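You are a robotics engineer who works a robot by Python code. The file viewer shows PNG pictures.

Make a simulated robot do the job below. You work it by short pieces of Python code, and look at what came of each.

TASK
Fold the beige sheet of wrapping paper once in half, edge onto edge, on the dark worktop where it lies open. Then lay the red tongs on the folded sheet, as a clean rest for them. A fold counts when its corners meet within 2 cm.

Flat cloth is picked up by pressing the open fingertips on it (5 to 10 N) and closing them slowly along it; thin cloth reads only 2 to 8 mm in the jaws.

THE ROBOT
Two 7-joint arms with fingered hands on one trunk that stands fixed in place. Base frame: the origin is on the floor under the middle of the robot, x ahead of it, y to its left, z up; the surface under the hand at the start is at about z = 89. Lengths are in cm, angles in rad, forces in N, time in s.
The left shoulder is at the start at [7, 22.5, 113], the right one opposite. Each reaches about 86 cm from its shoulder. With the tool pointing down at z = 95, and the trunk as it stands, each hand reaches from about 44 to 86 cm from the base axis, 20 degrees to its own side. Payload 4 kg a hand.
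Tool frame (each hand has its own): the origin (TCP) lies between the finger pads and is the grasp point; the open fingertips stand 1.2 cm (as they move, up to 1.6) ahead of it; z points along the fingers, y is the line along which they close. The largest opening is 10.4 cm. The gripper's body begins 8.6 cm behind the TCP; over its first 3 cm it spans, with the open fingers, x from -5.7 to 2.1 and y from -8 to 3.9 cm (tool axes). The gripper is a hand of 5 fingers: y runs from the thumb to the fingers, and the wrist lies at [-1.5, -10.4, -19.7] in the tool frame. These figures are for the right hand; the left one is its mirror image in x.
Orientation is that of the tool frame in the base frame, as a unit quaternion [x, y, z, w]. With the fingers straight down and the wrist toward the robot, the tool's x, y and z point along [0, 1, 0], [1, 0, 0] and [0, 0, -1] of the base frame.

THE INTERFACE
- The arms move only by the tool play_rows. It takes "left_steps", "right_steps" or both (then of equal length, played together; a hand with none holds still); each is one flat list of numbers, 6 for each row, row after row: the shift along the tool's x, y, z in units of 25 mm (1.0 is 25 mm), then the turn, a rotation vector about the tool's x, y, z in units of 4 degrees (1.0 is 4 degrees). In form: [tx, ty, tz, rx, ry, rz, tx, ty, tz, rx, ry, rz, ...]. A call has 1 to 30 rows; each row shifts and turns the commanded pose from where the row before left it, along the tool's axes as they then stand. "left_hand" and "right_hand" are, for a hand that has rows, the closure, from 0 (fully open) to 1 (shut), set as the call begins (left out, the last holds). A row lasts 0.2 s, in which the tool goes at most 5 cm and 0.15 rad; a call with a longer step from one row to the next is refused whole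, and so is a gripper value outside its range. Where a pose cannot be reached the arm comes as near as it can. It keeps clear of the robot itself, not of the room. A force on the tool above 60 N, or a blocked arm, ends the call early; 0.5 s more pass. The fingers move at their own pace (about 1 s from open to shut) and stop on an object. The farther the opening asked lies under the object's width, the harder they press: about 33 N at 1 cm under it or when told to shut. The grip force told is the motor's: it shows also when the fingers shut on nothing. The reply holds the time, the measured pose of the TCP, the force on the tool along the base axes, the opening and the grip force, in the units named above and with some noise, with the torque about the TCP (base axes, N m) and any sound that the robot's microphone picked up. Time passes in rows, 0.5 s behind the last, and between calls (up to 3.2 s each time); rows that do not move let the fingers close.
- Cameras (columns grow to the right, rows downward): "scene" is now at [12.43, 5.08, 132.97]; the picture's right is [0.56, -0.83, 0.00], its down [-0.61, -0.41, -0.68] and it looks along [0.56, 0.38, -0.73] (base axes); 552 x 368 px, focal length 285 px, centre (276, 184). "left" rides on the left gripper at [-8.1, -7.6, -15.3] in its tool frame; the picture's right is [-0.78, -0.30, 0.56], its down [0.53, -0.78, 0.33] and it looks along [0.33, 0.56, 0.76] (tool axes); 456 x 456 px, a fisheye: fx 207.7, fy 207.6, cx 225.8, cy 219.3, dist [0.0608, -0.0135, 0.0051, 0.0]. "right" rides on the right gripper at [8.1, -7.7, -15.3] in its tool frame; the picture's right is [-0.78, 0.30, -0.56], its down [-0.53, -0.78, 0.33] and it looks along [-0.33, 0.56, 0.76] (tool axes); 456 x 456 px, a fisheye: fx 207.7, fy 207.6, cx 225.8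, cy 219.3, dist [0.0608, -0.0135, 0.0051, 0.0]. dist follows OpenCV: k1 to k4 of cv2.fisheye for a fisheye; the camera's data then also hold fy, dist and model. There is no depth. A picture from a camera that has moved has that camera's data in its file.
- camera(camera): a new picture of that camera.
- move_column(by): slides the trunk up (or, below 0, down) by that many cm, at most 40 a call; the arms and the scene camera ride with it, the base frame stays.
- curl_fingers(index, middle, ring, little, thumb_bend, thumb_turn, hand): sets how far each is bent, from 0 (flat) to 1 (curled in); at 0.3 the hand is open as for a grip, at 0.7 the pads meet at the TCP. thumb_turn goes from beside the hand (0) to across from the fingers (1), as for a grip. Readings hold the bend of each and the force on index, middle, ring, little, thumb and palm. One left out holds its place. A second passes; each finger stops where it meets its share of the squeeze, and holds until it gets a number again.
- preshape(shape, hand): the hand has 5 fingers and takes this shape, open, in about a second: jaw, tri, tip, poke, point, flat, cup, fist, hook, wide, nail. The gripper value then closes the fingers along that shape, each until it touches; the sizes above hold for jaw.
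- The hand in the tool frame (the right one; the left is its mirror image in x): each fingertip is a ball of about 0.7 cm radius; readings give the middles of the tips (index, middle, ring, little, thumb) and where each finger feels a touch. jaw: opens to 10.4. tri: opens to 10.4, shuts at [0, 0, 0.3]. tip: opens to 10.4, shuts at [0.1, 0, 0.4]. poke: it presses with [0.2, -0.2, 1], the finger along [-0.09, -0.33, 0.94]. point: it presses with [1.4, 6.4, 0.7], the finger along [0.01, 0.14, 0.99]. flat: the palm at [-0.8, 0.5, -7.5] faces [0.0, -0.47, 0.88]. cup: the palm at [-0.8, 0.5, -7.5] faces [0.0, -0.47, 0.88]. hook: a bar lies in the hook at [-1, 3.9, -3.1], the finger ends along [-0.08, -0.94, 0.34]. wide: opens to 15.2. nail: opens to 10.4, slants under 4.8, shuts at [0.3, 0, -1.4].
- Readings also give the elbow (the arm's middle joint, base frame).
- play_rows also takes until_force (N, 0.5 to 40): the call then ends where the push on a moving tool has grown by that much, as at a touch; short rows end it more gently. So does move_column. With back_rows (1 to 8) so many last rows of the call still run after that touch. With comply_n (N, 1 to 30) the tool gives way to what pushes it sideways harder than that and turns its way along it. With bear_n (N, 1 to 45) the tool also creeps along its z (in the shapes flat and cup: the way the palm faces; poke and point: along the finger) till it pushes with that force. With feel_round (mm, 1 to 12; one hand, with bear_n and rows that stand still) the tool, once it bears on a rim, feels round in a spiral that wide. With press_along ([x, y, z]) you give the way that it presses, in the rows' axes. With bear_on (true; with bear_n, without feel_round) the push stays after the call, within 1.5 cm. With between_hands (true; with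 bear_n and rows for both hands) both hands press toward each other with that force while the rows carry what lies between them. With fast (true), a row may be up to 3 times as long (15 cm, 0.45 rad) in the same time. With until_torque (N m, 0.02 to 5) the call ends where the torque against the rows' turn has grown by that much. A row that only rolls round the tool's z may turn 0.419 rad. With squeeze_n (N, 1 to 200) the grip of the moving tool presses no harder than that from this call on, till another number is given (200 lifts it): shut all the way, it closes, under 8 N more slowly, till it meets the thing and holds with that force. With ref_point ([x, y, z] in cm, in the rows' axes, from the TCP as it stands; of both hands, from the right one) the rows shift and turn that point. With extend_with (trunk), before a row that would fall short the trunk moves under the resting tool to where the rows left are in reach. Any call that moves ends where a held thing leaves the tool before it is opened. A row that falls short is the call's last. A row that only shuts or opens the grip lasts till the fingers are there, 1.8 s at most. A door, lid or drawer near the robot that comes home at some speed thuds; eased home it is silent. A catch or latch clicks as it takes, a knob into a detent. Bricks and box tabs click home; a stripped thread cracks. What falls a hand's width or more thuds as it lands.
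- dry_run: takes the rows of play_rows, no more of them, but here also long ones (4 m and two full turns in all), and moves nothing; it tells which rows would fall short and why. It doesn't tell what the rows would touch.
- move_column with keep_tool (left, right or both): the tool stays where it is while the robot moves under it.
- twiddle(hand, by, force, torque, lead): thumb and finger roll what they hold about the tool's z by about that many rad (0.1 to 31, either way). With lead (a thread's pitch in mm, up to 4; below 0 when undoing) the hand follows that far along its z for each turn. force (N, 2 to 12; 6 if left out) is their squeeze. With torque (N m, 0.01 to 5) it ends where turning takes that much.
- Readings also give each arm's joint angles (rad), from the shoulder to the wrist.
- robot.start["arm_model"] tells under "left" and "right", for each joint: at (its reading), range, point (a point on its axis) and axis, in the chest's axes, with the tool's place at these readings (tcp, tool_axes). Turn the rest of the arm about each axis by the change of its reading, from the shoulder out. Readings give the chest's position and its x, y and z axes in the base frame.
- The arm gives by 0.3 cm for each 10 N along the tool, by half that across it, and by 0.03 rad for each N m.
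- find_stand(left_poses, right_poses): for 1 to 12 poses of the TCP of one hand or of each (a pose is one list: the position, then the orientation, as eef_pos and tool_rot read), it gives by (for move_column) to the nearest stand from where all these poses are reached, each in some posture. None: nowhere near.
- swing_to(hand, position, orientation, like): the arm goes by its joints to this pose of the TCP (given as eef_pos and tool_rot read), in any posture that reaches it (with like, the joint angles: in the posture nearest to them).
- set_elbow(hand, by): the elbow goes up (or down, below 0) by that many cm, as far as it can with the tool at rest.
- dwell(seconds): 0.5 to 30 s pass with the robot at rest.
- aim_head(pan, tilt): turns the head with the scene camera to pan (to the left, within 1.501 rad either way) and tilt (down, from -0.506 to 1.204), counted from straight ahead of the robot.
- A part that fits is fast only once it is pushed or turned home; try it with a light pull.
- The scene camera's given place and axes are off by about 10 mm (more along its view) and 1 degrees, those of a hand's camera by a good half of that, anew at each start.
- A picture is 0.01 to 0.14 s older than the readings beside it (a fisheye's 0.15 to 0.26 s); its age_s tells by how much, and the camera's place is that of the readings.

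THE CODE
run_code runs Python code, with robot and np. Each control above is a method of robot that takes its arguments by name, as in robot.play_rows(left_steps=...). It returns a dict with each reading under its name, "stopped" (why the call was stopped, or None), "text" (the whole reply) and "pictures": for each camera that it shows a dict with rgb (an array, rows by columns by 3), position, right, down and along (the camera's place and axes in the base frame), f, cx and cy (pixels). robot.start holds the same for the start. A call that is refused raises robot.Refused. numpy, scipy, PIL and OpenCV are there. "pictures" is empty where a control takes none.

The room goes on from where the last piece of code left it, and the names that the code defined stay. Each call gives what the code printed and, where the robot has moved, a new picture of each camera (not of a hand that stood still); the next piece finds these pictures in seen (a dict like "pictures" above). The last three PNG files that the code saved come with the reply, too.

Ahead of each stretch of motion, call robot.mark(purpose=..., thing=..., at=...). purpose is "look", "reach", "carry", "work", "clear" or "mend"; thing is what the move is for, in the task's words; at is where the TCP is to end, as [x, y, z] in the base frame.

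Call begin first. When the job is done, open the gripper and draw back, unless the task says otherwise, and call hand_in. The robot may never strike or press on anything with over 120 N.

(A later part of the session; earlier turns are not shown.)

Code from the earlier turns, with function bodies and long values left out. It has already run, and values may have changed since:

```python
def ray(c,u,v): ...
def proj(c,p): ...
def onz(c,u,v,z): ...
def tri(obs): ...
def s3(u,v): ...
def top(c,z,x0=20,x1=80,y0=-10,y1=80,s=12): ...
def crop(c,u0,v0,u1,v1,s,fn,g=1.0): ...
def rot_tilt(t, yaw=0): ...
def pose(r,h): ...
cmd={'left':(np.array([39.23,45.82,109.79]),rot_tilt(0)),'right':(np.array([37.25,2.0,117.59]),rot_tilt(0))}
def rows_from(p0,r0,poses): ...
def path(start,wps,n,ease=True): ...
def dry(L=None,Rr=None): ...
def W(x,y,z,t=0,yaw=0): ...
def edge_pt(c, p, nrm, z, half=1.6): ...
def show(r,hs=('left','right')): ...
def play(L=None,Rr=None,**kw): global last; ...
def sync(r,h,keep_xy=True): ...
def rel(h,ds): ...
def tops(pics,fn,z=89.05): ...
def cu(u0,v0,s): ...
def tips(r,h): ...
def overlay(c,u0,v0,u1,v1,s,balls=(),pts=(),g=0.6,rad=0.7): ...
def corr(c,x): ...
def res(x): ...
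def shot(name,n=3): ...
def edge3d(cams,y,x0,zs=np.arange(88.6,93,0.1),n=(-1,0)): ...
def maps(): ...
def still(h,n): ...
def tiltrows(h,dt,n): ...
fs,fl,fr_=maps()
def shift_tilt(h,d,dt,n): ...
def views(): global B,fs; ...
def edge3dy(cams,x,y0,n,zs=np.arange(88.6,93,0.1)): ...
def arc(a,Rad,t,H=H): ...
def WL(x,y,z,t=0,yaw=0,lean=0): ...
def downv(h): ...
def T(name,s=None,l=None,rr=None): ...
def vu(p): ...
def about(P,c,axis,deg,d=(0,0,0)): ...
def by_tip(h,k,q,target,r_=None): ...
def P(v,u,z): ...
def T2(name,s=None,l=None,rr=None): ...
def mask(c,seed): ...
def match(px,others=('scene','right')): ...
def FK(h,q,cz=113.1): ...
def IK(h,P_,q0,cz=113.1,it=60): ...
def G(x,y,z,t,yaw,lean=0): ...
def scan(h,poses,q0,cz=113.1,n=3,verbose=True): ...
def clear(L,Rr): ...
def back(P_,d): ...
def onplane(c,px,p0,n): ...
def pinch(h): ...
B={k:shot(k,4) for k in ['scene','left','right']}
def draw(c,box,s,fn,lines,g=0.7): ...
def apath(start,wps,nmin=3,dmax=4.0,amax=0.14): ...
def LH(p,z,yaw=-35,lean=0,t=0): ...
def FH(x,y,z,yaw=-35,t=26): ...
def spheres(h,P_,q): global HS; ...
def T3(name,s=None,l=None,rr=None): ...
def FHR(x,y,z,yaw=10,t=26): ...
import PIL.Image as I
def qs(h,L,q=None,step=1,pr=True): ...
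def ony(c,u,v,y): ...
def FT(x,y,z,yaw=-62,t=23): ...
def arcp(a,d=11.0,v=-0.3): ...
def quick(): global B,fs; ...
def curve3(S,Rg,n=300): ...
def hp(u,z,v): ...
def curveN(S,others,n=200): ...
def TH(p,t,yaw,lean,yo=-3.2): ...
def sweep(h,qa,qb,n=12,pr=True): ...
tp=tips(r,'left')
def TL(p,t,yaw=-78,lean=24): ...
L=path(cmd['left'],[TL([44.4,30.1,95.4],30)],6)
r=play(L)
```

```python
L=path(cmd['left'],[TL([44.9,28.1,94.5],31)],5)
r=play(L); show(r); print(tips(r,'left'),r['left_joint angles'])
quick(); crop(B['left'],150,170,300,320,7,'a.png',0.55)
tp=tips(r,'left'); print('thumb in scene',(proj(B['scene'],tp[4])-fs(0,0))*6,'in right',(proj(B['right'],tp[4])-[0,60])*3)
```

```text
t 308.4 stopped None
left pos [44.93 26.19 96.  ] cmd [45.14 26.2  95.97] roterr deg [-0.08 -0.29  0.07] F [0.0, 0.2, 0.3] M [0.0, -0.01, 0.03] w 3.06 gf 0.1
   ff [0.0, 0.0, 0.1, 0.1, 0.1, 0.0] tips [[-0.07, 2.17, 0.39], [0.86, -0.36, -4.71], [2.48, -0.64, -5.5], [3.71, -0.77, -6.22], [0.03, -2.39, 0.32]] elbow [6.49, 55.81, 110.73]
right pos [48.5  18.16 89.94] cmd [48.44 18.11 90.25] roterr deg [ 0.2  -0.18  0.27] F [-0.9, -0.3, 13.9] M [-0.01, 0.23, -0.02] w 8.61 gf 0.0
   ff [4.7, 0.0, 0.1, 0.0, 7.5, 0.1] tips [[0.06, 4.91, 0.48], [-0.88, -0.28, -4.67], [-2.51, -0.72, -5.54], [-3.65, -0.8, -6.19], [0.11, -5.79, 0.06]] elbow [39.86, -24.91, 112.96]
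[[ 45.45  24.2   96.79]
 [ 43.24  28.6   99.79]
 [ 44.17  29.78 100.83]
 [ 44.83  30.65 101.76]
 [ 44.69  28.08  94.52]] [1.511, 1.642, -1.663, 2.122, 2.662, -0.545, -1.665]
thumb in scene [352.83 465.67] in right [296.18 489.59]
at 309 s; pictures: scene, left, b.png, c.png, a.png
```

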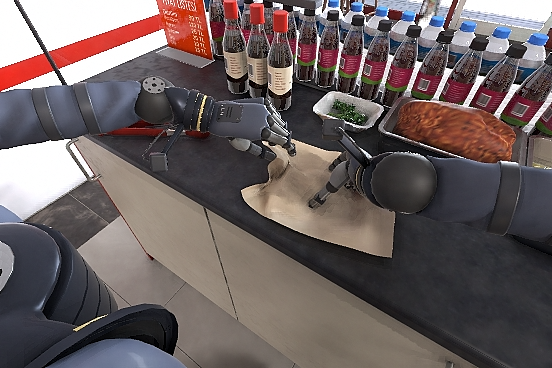

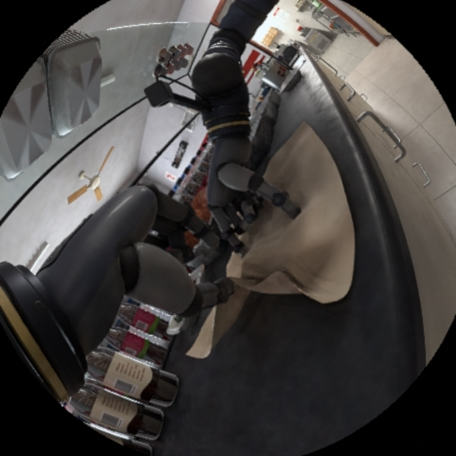

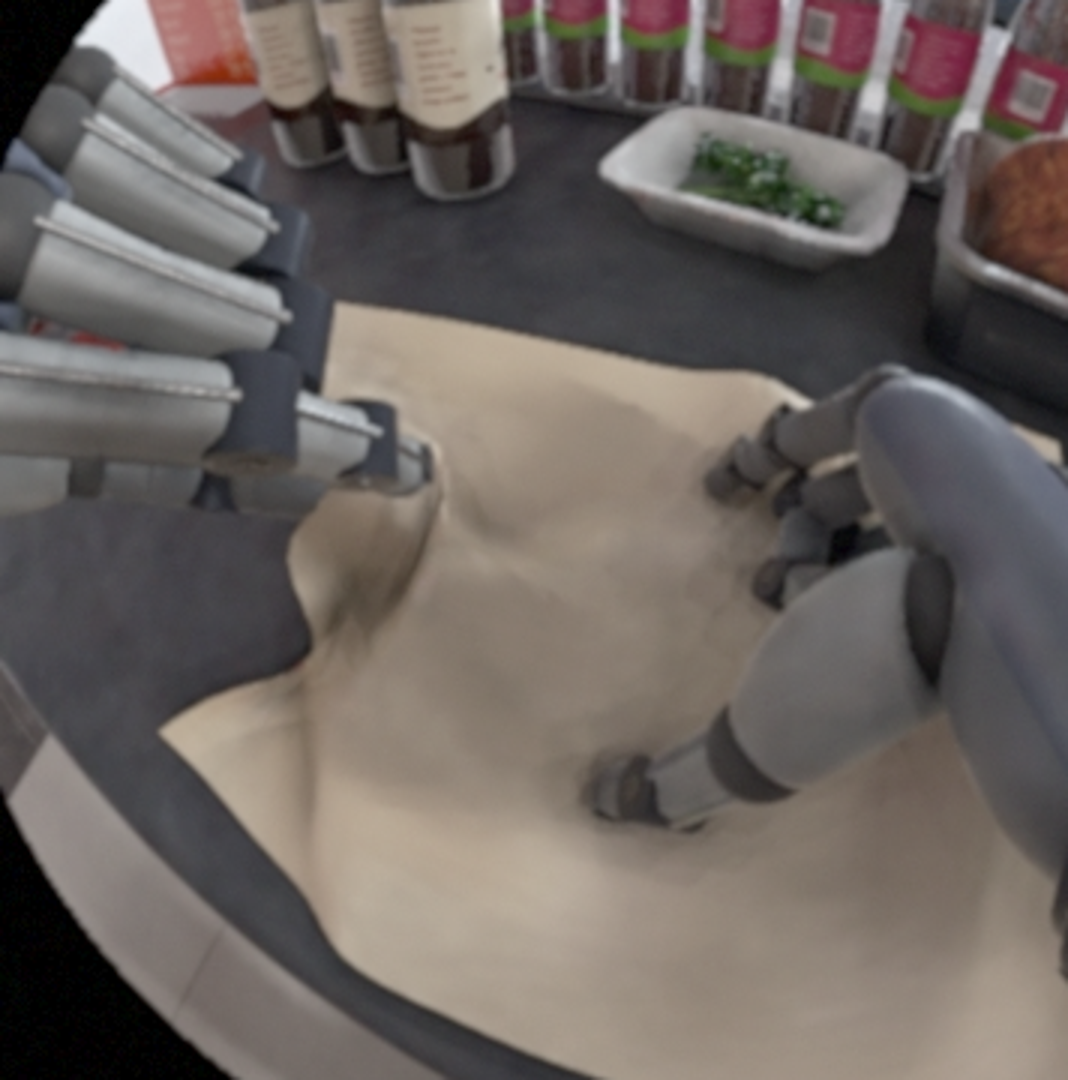

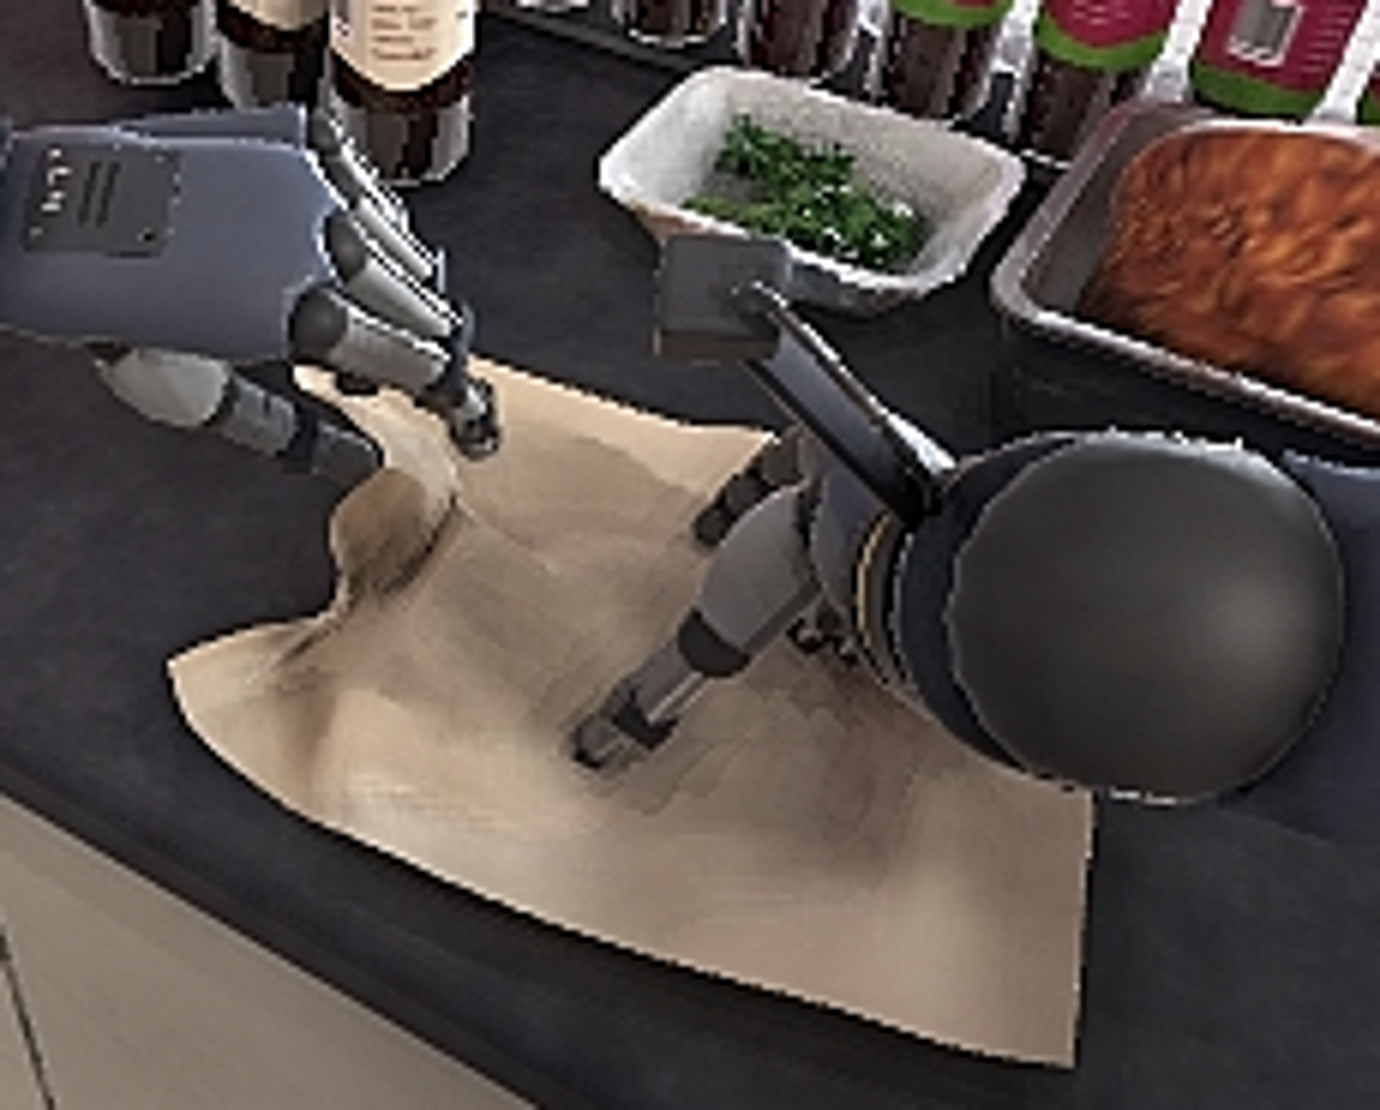

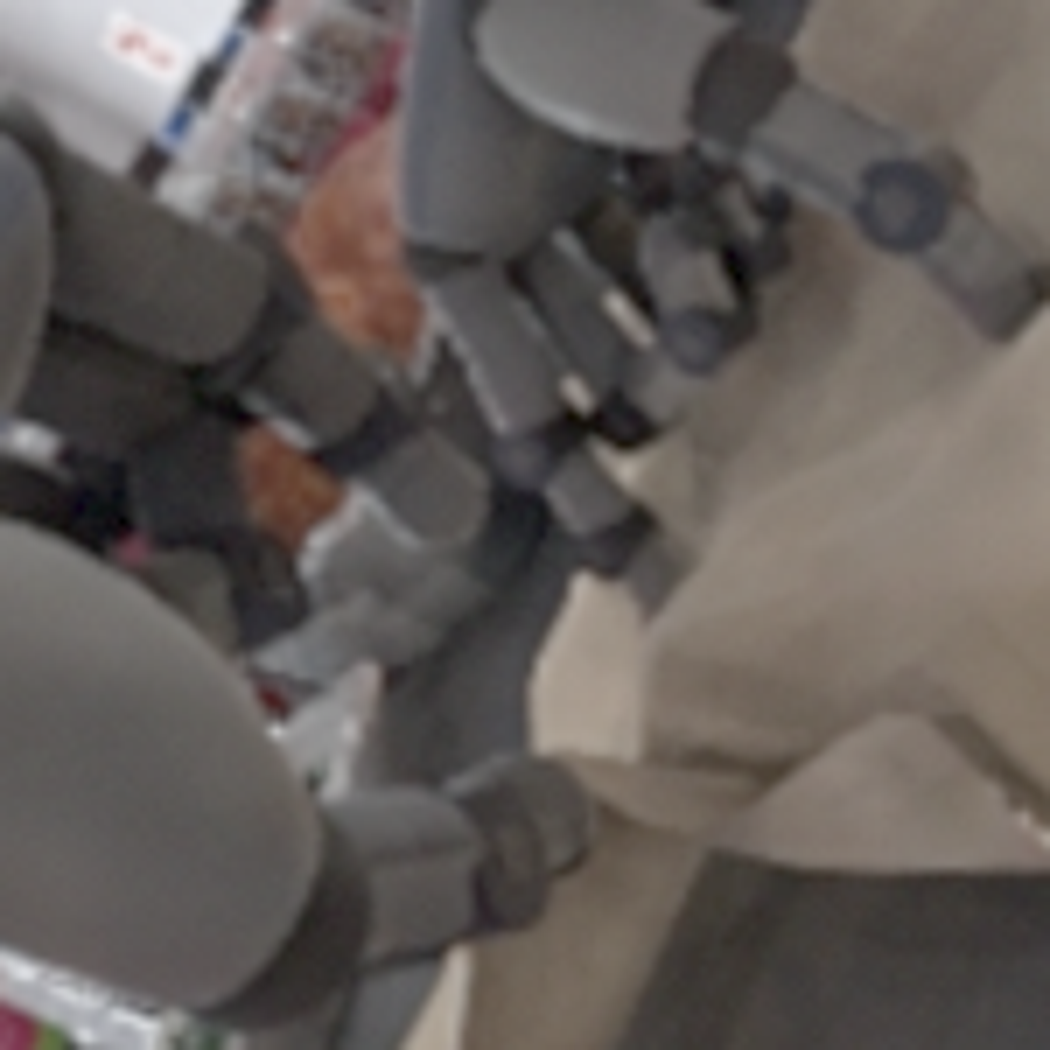

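```python
r=play([cmd['left']]*7,left_hand=1.0,squeeze_n=25); show(r); print(r.get('left_touch'))
quick(); crop(B['left'],150,170,300,320,7,'a.png',0.55)
```

```text
t 314.1 stopped None
left pos [44.94 26.2  95.99] cmd [45.14 26.2  95.97] roterr deg [-0.08 -0.29  0.07] F [0.6, 0.4, 0.6] M [-0.02, -0.01, -0.04] w 0.0 gf 24.7
   ff [0.1, 0.1, 0.0, 0.1, 0.1, 0.0] tips [[-0.36, -0.75, -0.02], [0.89, -0.16, -5.27], [2.51, -0.7, -6.01], [3.65, -0.8, -6.7], [0.67, 0.41, 0.05]] elbow [6.49, 55.81, 110.73]
right pos [48.54 18.14 89.95] cmd [48.44 18.11 90.25] roterr deg [ 0.22 -0.2   0.35] F [-0.5, -0.6, 14.5] M [0.01, 0.13, -0.06] w 8.73 gf 0.0
   ff [5.6, 0.0, 0.1, 0.1, 5.6, 0.0] tips [[0.14, 4.81, 0.51], [-0.88, -0.28, -4.67], [-2.51, -0.72, -5.54], [-3.65, -0.8, -6.19], [0.11, -5.79, 0.06]] elbow [39.86, -24.91, 112.96]
None
at 315 s; pictures: scene, left, b.png, c.png, a.png
```

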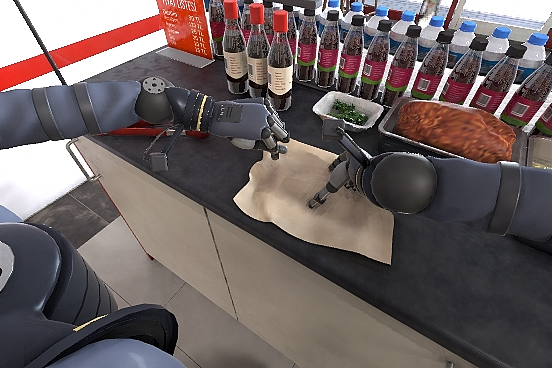

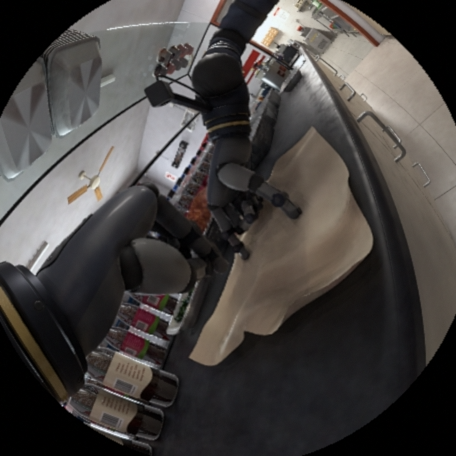

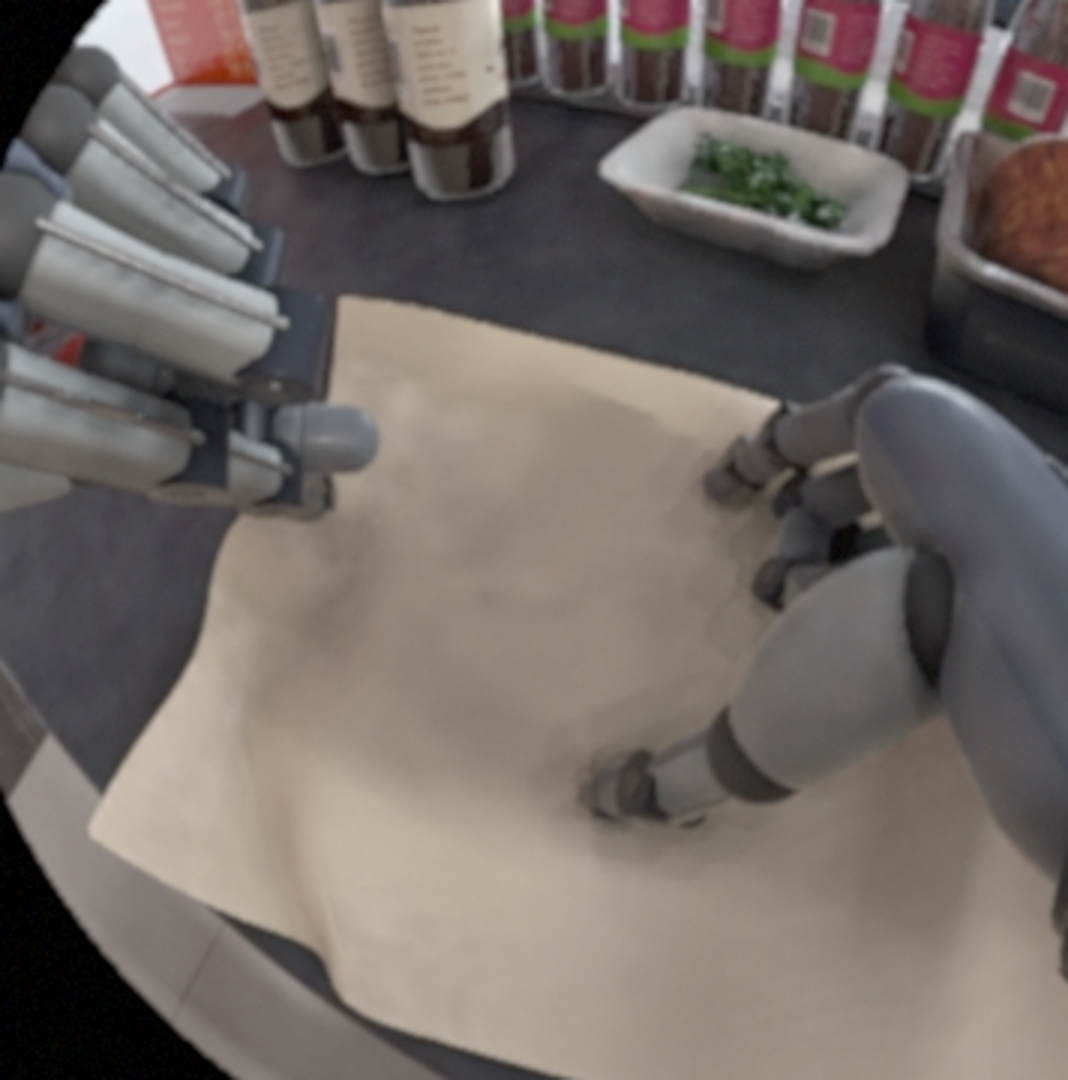

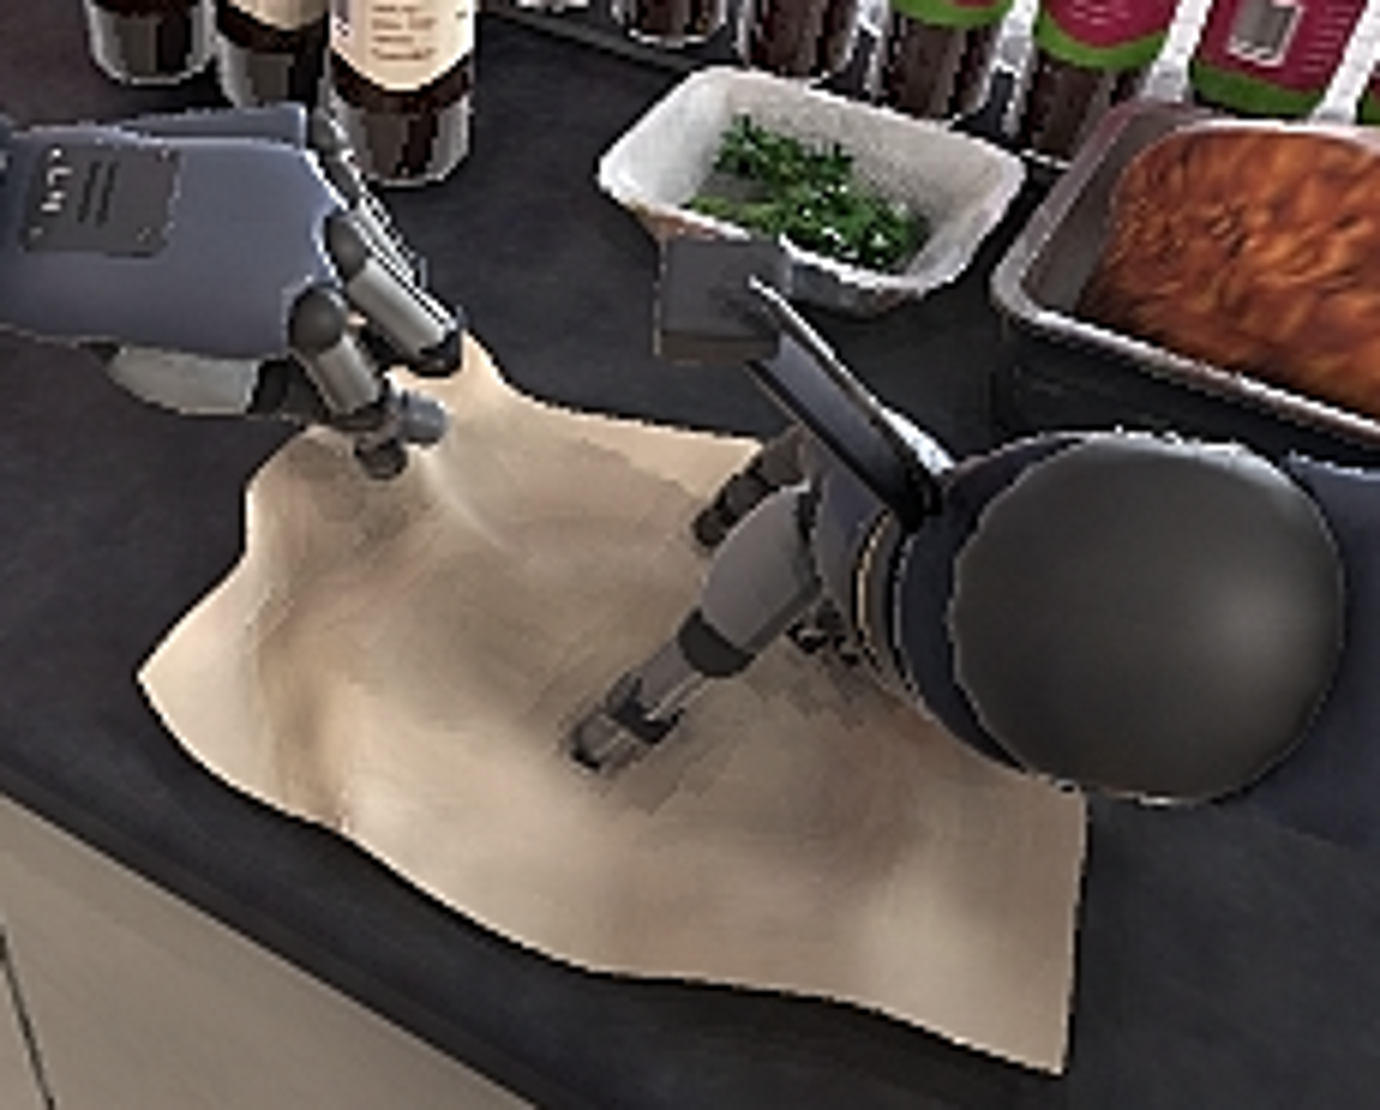

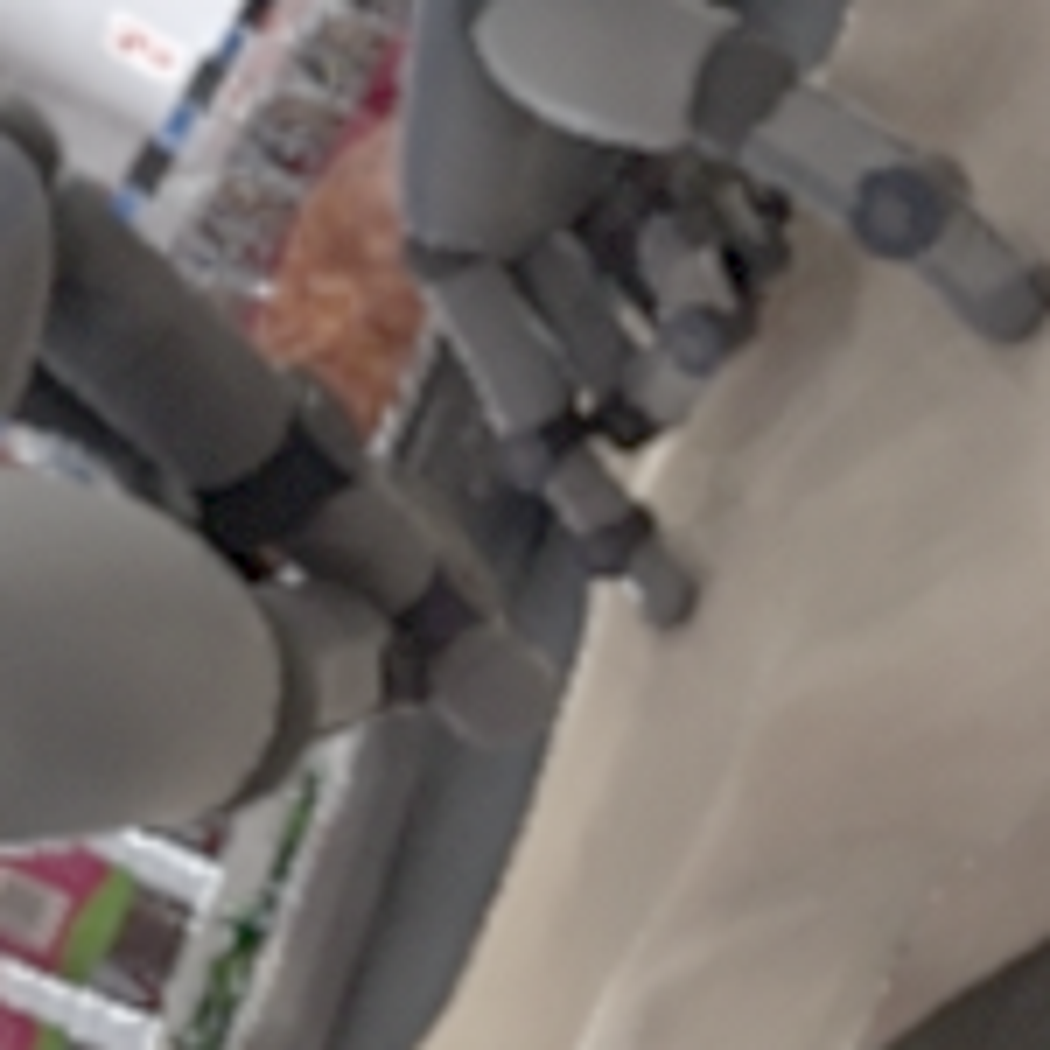

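```python
cmd['right']=(pose(r,'right')[0]+[0,0,-0.3],cmd['right'][1])
R1=(cmd['right'][0]+[0,-1.5,4.5],cmd['right'][1]); R2=WL(49.5,2.5,97,0,10,30)
Lh=FT(42.3,37.5,97,-66,14)
n=10
Rr=path(cmd['right'],[R1,R2],n); L=path(cmd['left'],[about((cmd['left'][0]+[-1,6,1.5],cmd['left'][1]),cmd['left'][0],[1,0,0],0),Lh],n)
qs('left',L,step=4); qs('right',Rr,step=4); clear(L,Rr); print(dry(L,Rr)[:100])
robot.mark(purpose='mend',thing='wrapping paper',at=[float(v) for v in Lh[0]])
r=play(L,Rr,left_hand=0.1,right_hand=0.05); print(r['stopped'])
r=robot.preshape(shape='flat',hand='left'); show(r)
for h in ('left','right'): cmd[h]=(pose(r,h)[0],cmd[h][1])
FOC=np.array([49,15,93.]); views()
```

```text
[ 1.7   1.67 -1.82  2.09  2.64 -0.61 -1.64] 0.0 0.22
   [ 2.18  1.84 -2.11  1.88  2.51 -1.04 -1.54] 0.0 0.36
   [ 2.09  1.82 -2.    1.7   2.34 -1.34 -1.35] 0.0 0.52
   [ 2.07  1.81 -2.    1.68  2.32 -1.37 -1.32] 0.0 0.54
   [ 1.68  0.14 -1.8   1.81 -2.35  0.95 -1.04] 0.0 0.52
   [ 1.78  0.28 -1.76  1.92 -2.21  0.95 -1.13] 0.0 0.59
   [ 1.85  0.57 -1.8   2.05 -2.06  0.83 -1.38] 0.0 0.46
   [ 1.85  0.62 -1.81  2.06 -2.04  0.81 -1.43] 0.0 0.45
gap between the arms: [7.9, 9.6, 12.3, 15.9, 20.2, 24.9, 29.6, 34.0, 37.5, 39.7] 
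lowest non-tip part: 92.0
every row is in reach
left fingertips at the last pose, as now bent (base frame): [[36.2, 46.9, 92.6
None
t 321.5 stopped None
left pos [37.27 46.17 92.62] cmd [37.3  46.03 92.51] roterr deg [0.02 0.05 0.06] F [0.4, -0.2, -0.7] M [-0.01, -0.01, -0.01] w 0.0 gf 0.2
   ff [0.2, 0.0, 0.0, 0.1, 0.1, 0.1] tips [[-1.08, 9.48, -2.26], [1.11, 9.9, -1.32], [3.21, 8.91, -1.65], [5.48, 6.72, -2.81], [-4.64, 5.32, -4.47]] elbow [1.94, 55.23, 111.93]
right pos [49.46  2.41 96.69] cmd [49.5  2.5 97. ] roterr deg [ 0.13 -0.08  0.39] F [-0.1, -1.1, 0.5] M [0.0, -0.02, -0.01] w 9.7 gf 0.0
   ff [0.0, 0.0, 0.0, 0.0, 0.0, 0.0] tips [[0.06, 5.44, 0.41], [-0.88, -0.28, -4.67], [-2.51, -0.72, -5.54], [-3.65, -0.8, -6.19], [0.05, -5.64, 0.23]] elbow [34.04, -40.45, 118.06]
at 321 s; pictures: scene, right, left, a.png, b.png, c.png
```

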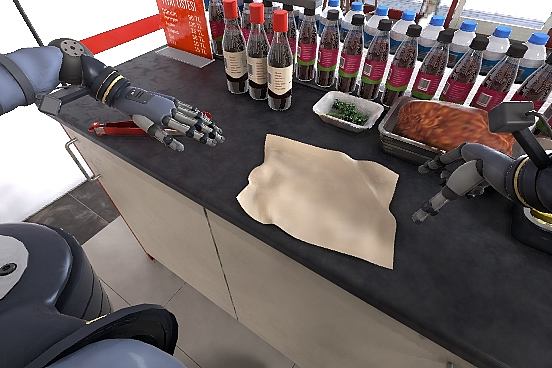

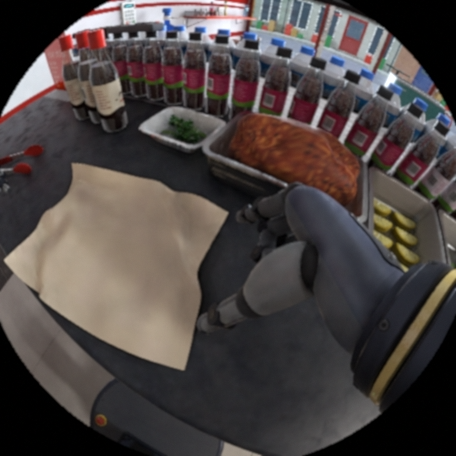

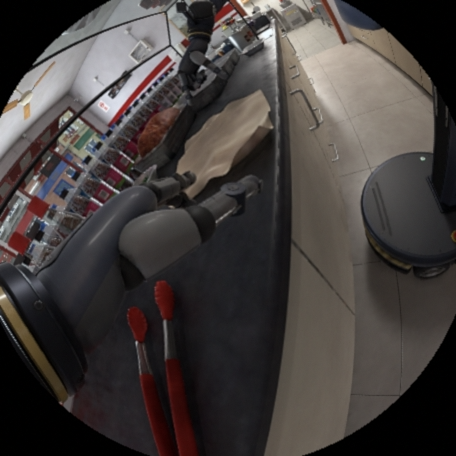

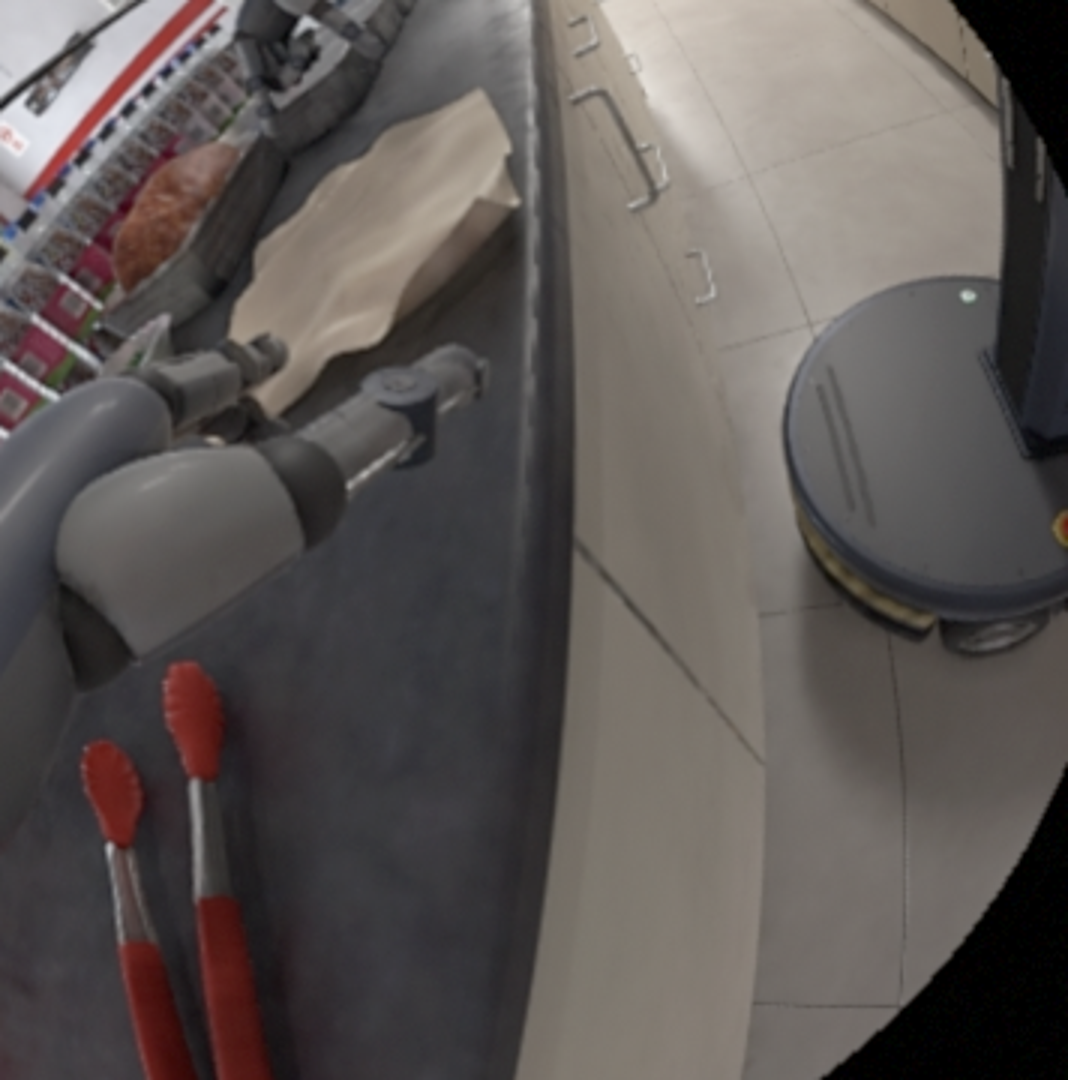

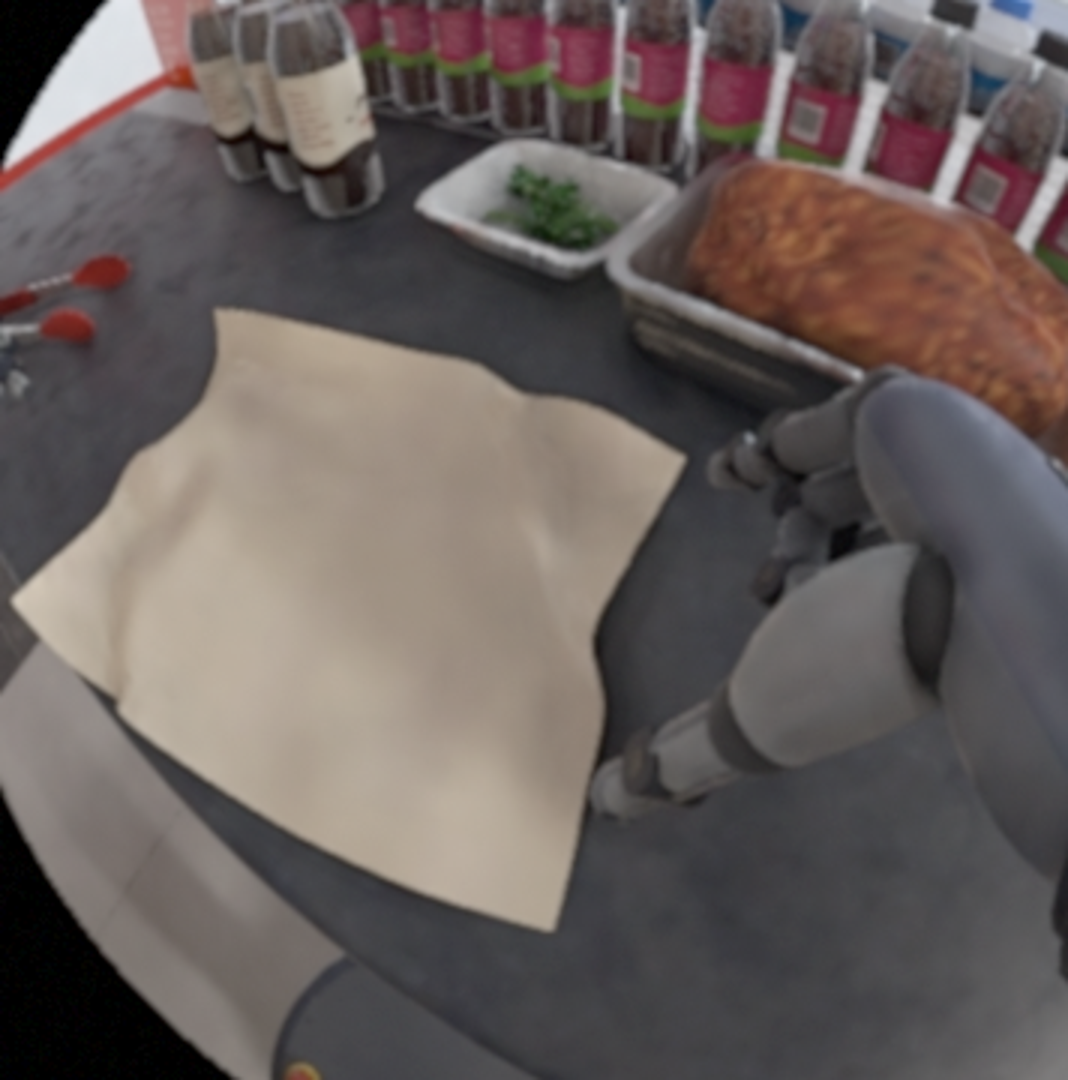

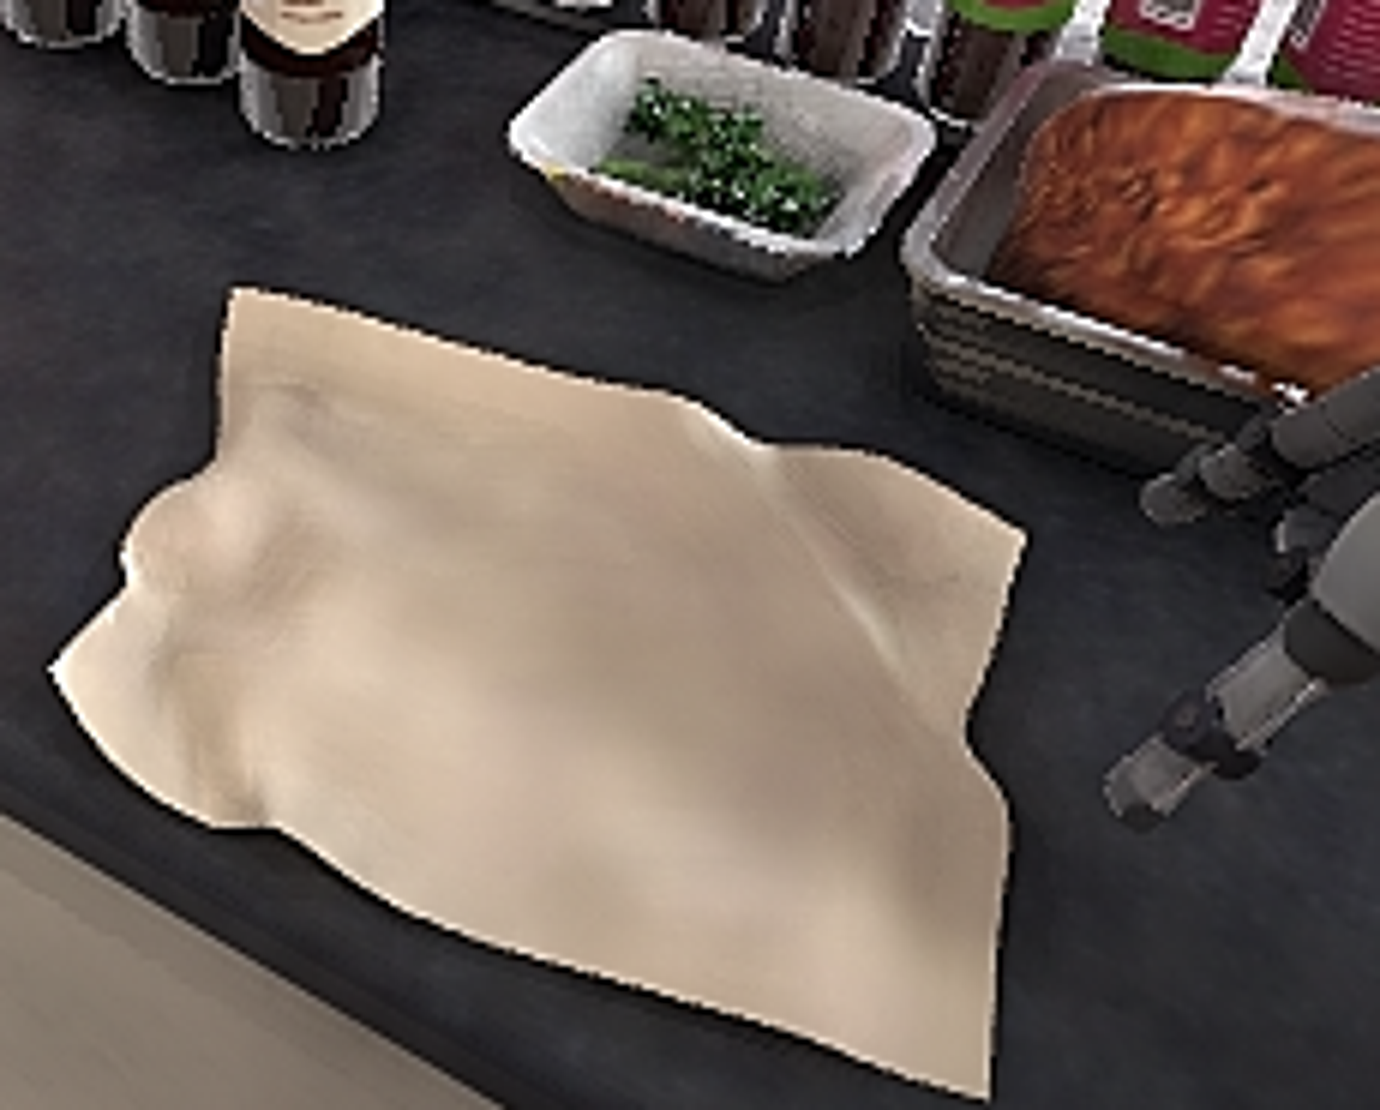

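```python
zl=fl
NL=T3('NL',s=(49,668),rr=(12,600),l=(478,195)); FL=T3('FL',s=(231,288),rr=(214,308))
NR=T3('NR',s=(990,1100),rr=(555,931),l=(481,88)); FR=T3('FR',s=(1027,538),rr=(687,458))
print('left edge')
EL=curveN([(231,288),(222,370),(217,455),(190,478),(160,497),(135,525),(122,555),(126,590),(90,630),(49,668)],
   [(B['right'],fr_,[(214,308),(217,355),(200,405),(170,432),(135,458),(115,485),(100,515),(60,555),(12,600)]),
    (B['left'],fl,[(270,415),(300,395),(330,358),(378,343),(392,322),(405,290),(440,245),(478,195)])])
print(np.cumsum(np.linalg.norm(np.diff(EL,axis=0),axis=1)))
print('right edge')
ER=curveN([(1027,538),(1005,600),(985,670),(966,735),(990,775),(1010,815),(1005,900),(995,1000),(990,1100)],
   [(B['right'],fr_,[(687,458),(650,525),(615,590),(594,642),(601,680),(604,725),(590,790),(572,860),(555,931)])])
print(np.cumsum(np.linalg.norm(np.diff(ER,axis=0),axis=1)))
I.fromarray(np.hstack([top(B['scene'],89.3,28,70,-5,45,14),top(B['right'],89.3,28,70,-5,45,14)])).save('a.png')
```

```text
NL [34.1 28.3 93.2] err 1.1
FL [52.3 34.6 92.5] err 0.1
NR [38.7  1.2 88.7] err 2.1
FR [59.6  6.8 89. ] err 0.2
left edge
(231, 288) [51.8 34.3 92.9] [ 2.3 26.8]
(222, 370) [50.1 33.5 90.7] [2.6 8.8]
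(217, 455) [47.3 31.9 89.5] [1.8 0.8]
(190, 478) [45.3 31.5 90.1] [0.6 0.5]
(160, 497) [43.8 31.7 90.4] [0.2 0. ]
(135, 525) [42.3 31.6 90.3] [0.8 0.5]
(122, 555) [40.9 31.1 90.4] [0.9 0.6]
(126, 590) [39.2 29.6 91.2] [1.1 0.3]
(90, 630) [36.6 28.9 92.1] [0.3 0.2]
(49, 668) [34.2 28.4 93.1] [0.4 0.4]
[ 2.94  6.37  8.52 10.11 11.57 13.04 15.5  18.32 20.96]
right edge
(1027, 538) [59.2  6.7 89.3] [0.1]
(1005, 600) [55.8  6.4 89.4] [0.1]
(985, 670) [51.8  6.  90.1] [0.1]
(966, 735) [49.3  5.7 89.8] [0.]
(990, 775) [47.7  4.6 90.4] [0.2]
(1010, 815) [46.4  3.7 90.7] [0.2]
(1005, 900) [44.2  2.9 89.8] [0.]
(995, 1000) [41.4  2.1 89.2] [0.]
(990, 1100) [38.7  1.2 89. ] [0.1]
[ 3.4   7.47 10.   12.03 13.68 16.14 19.1  22.01]
at 321 s; pictures: a.png
```

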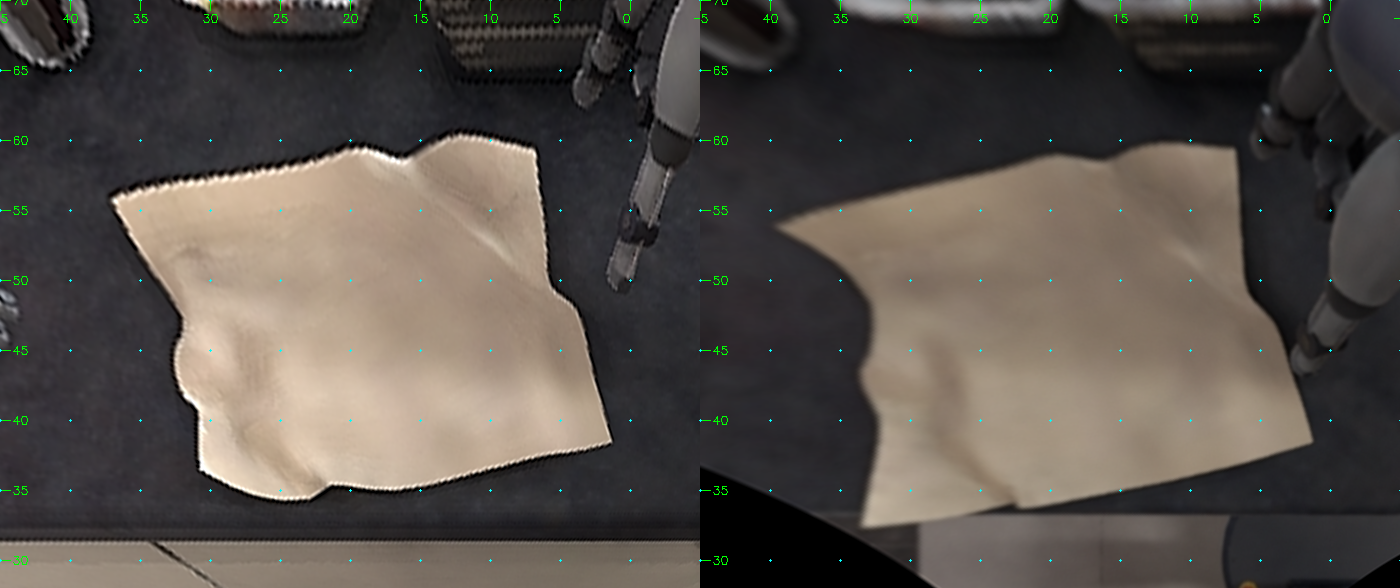

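```python
a=np.radians(13.5); V=np.array([np.cos(a),np.sin(a),0]); U=np.array([-np.sin(a),np.cos(a),0]); Z=np.array([0,0,1.])
Rp=WL(48.85,5.5,90.3,-0.6,17,32)
L0=FT(42.8,35.6,91.0,-70,22); L1=FT(43.25,33.9,89.8,-70,24)
n=10
Rr=path(cmd['right'],[(Rp[0]+[0,0,3],Rp[1]),Rp],n); L=path(cmd['left'],[L0,L1],n)
qs('left',L,step=5); qs('right',Rr,step=5); print(dry(L,Rr)[:100])
robot.mark(purpose='reach',thing='wrapping paper',at=[float(v) for v in L1[0]])
r=play(L,Rr); print(r['stopped'],tips(r,'right')[[0,4]])
r=play(None,[cmd['right']]*5,right_hand=0.0,bear_n=10,bear_on=True,press_along=[float(x) for x in cmd['right'][1].inv().apply([0,0,-1])])
show(r); print(tips(r,'right')[[0,4]]); print(tips(r,'left'))
quick()
```

```text
[ 1.4   1.78 -1.51  1.66  2.5  -1.27 -1.47] 0.0 0.36
   [ 1.75  1.7  -2.02  1.58  2.6  -1.22 -1.68] 0.0 0.26
   [ 1.86  1.66 -2.25  1.59  2.71 -1.13 -1.79] 0.01 0.15
   [ 1.84  0.61 -1.81  2.06 -2.04  0.79 -1.44] 0.0 0.46
   [ 1.76  0.56 -1.83  1.99 -2.06  0.68 -1.52] 0.0 0.52
   [ 1.69  0.55 -1.85  1.98 -2.17  0.66 -1.48] 0.0 0.53
every row is in reach
left fingertips at the last pose, as now bent (base frame): [[40.7, 34.0, 89.6
None [[53.9   7.45 89.76]
 [43.36  4.02 89.97]]
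t 326.0 stopped None
left pos [38.9  41.71 83.84] cmd [39.17 41.88 83.67] roterr deg [ 0.22 -0.17  0.07] F [0.2, -0.5, 0.2] M [0.0, 0.01, 0.01] w 0.0 gf 0.0
   ff [0.0, 0.0, 0.0, 0.0, 0.0, 0.0] tips [[-1.17, 9.6, -2.58], [1.16, 10.52, -1.93], [3.18, 9.8, -2.33], [5.49, 7.59, -3.58], [-3.98, 5.57, -4.71]] elbow [6.87, 55.8, 111.6]
right pos [48.92  5.67 89.82] cmd [48.85  5.5  90.3 ] roterr deg [ 0.08 -0.23  0.35] F [0.0, 0.4, 10.9] M [-0.01, 0.07, -0.03] w 9.66 gf 0.0
   ff [0.5, 0.0, 0.1, 0.0, 4.0, 0.0] tips [[-0.04, 5.93, 0.2], [-0.88, -0.28, -4.67], [-2.51, -0.72, -5.54], [-3.65, -0.8, -6.19], [0.07, -5.98, 0.0]] elbow [35.94, -38.05, 113.32]
[[54.55  7.54 89.6 ]
 [43.2   3.91 89.88]]
[[40.43 34.03 90.08]
 [43.   33.8  89.86]
 [44.62 35.26 89.95]
 [45.92 38.42 90.21]
 [36.23 37.34 90.38]]
at 327 s; pictures: scene, right, left, a.png, b.png, c.png
```

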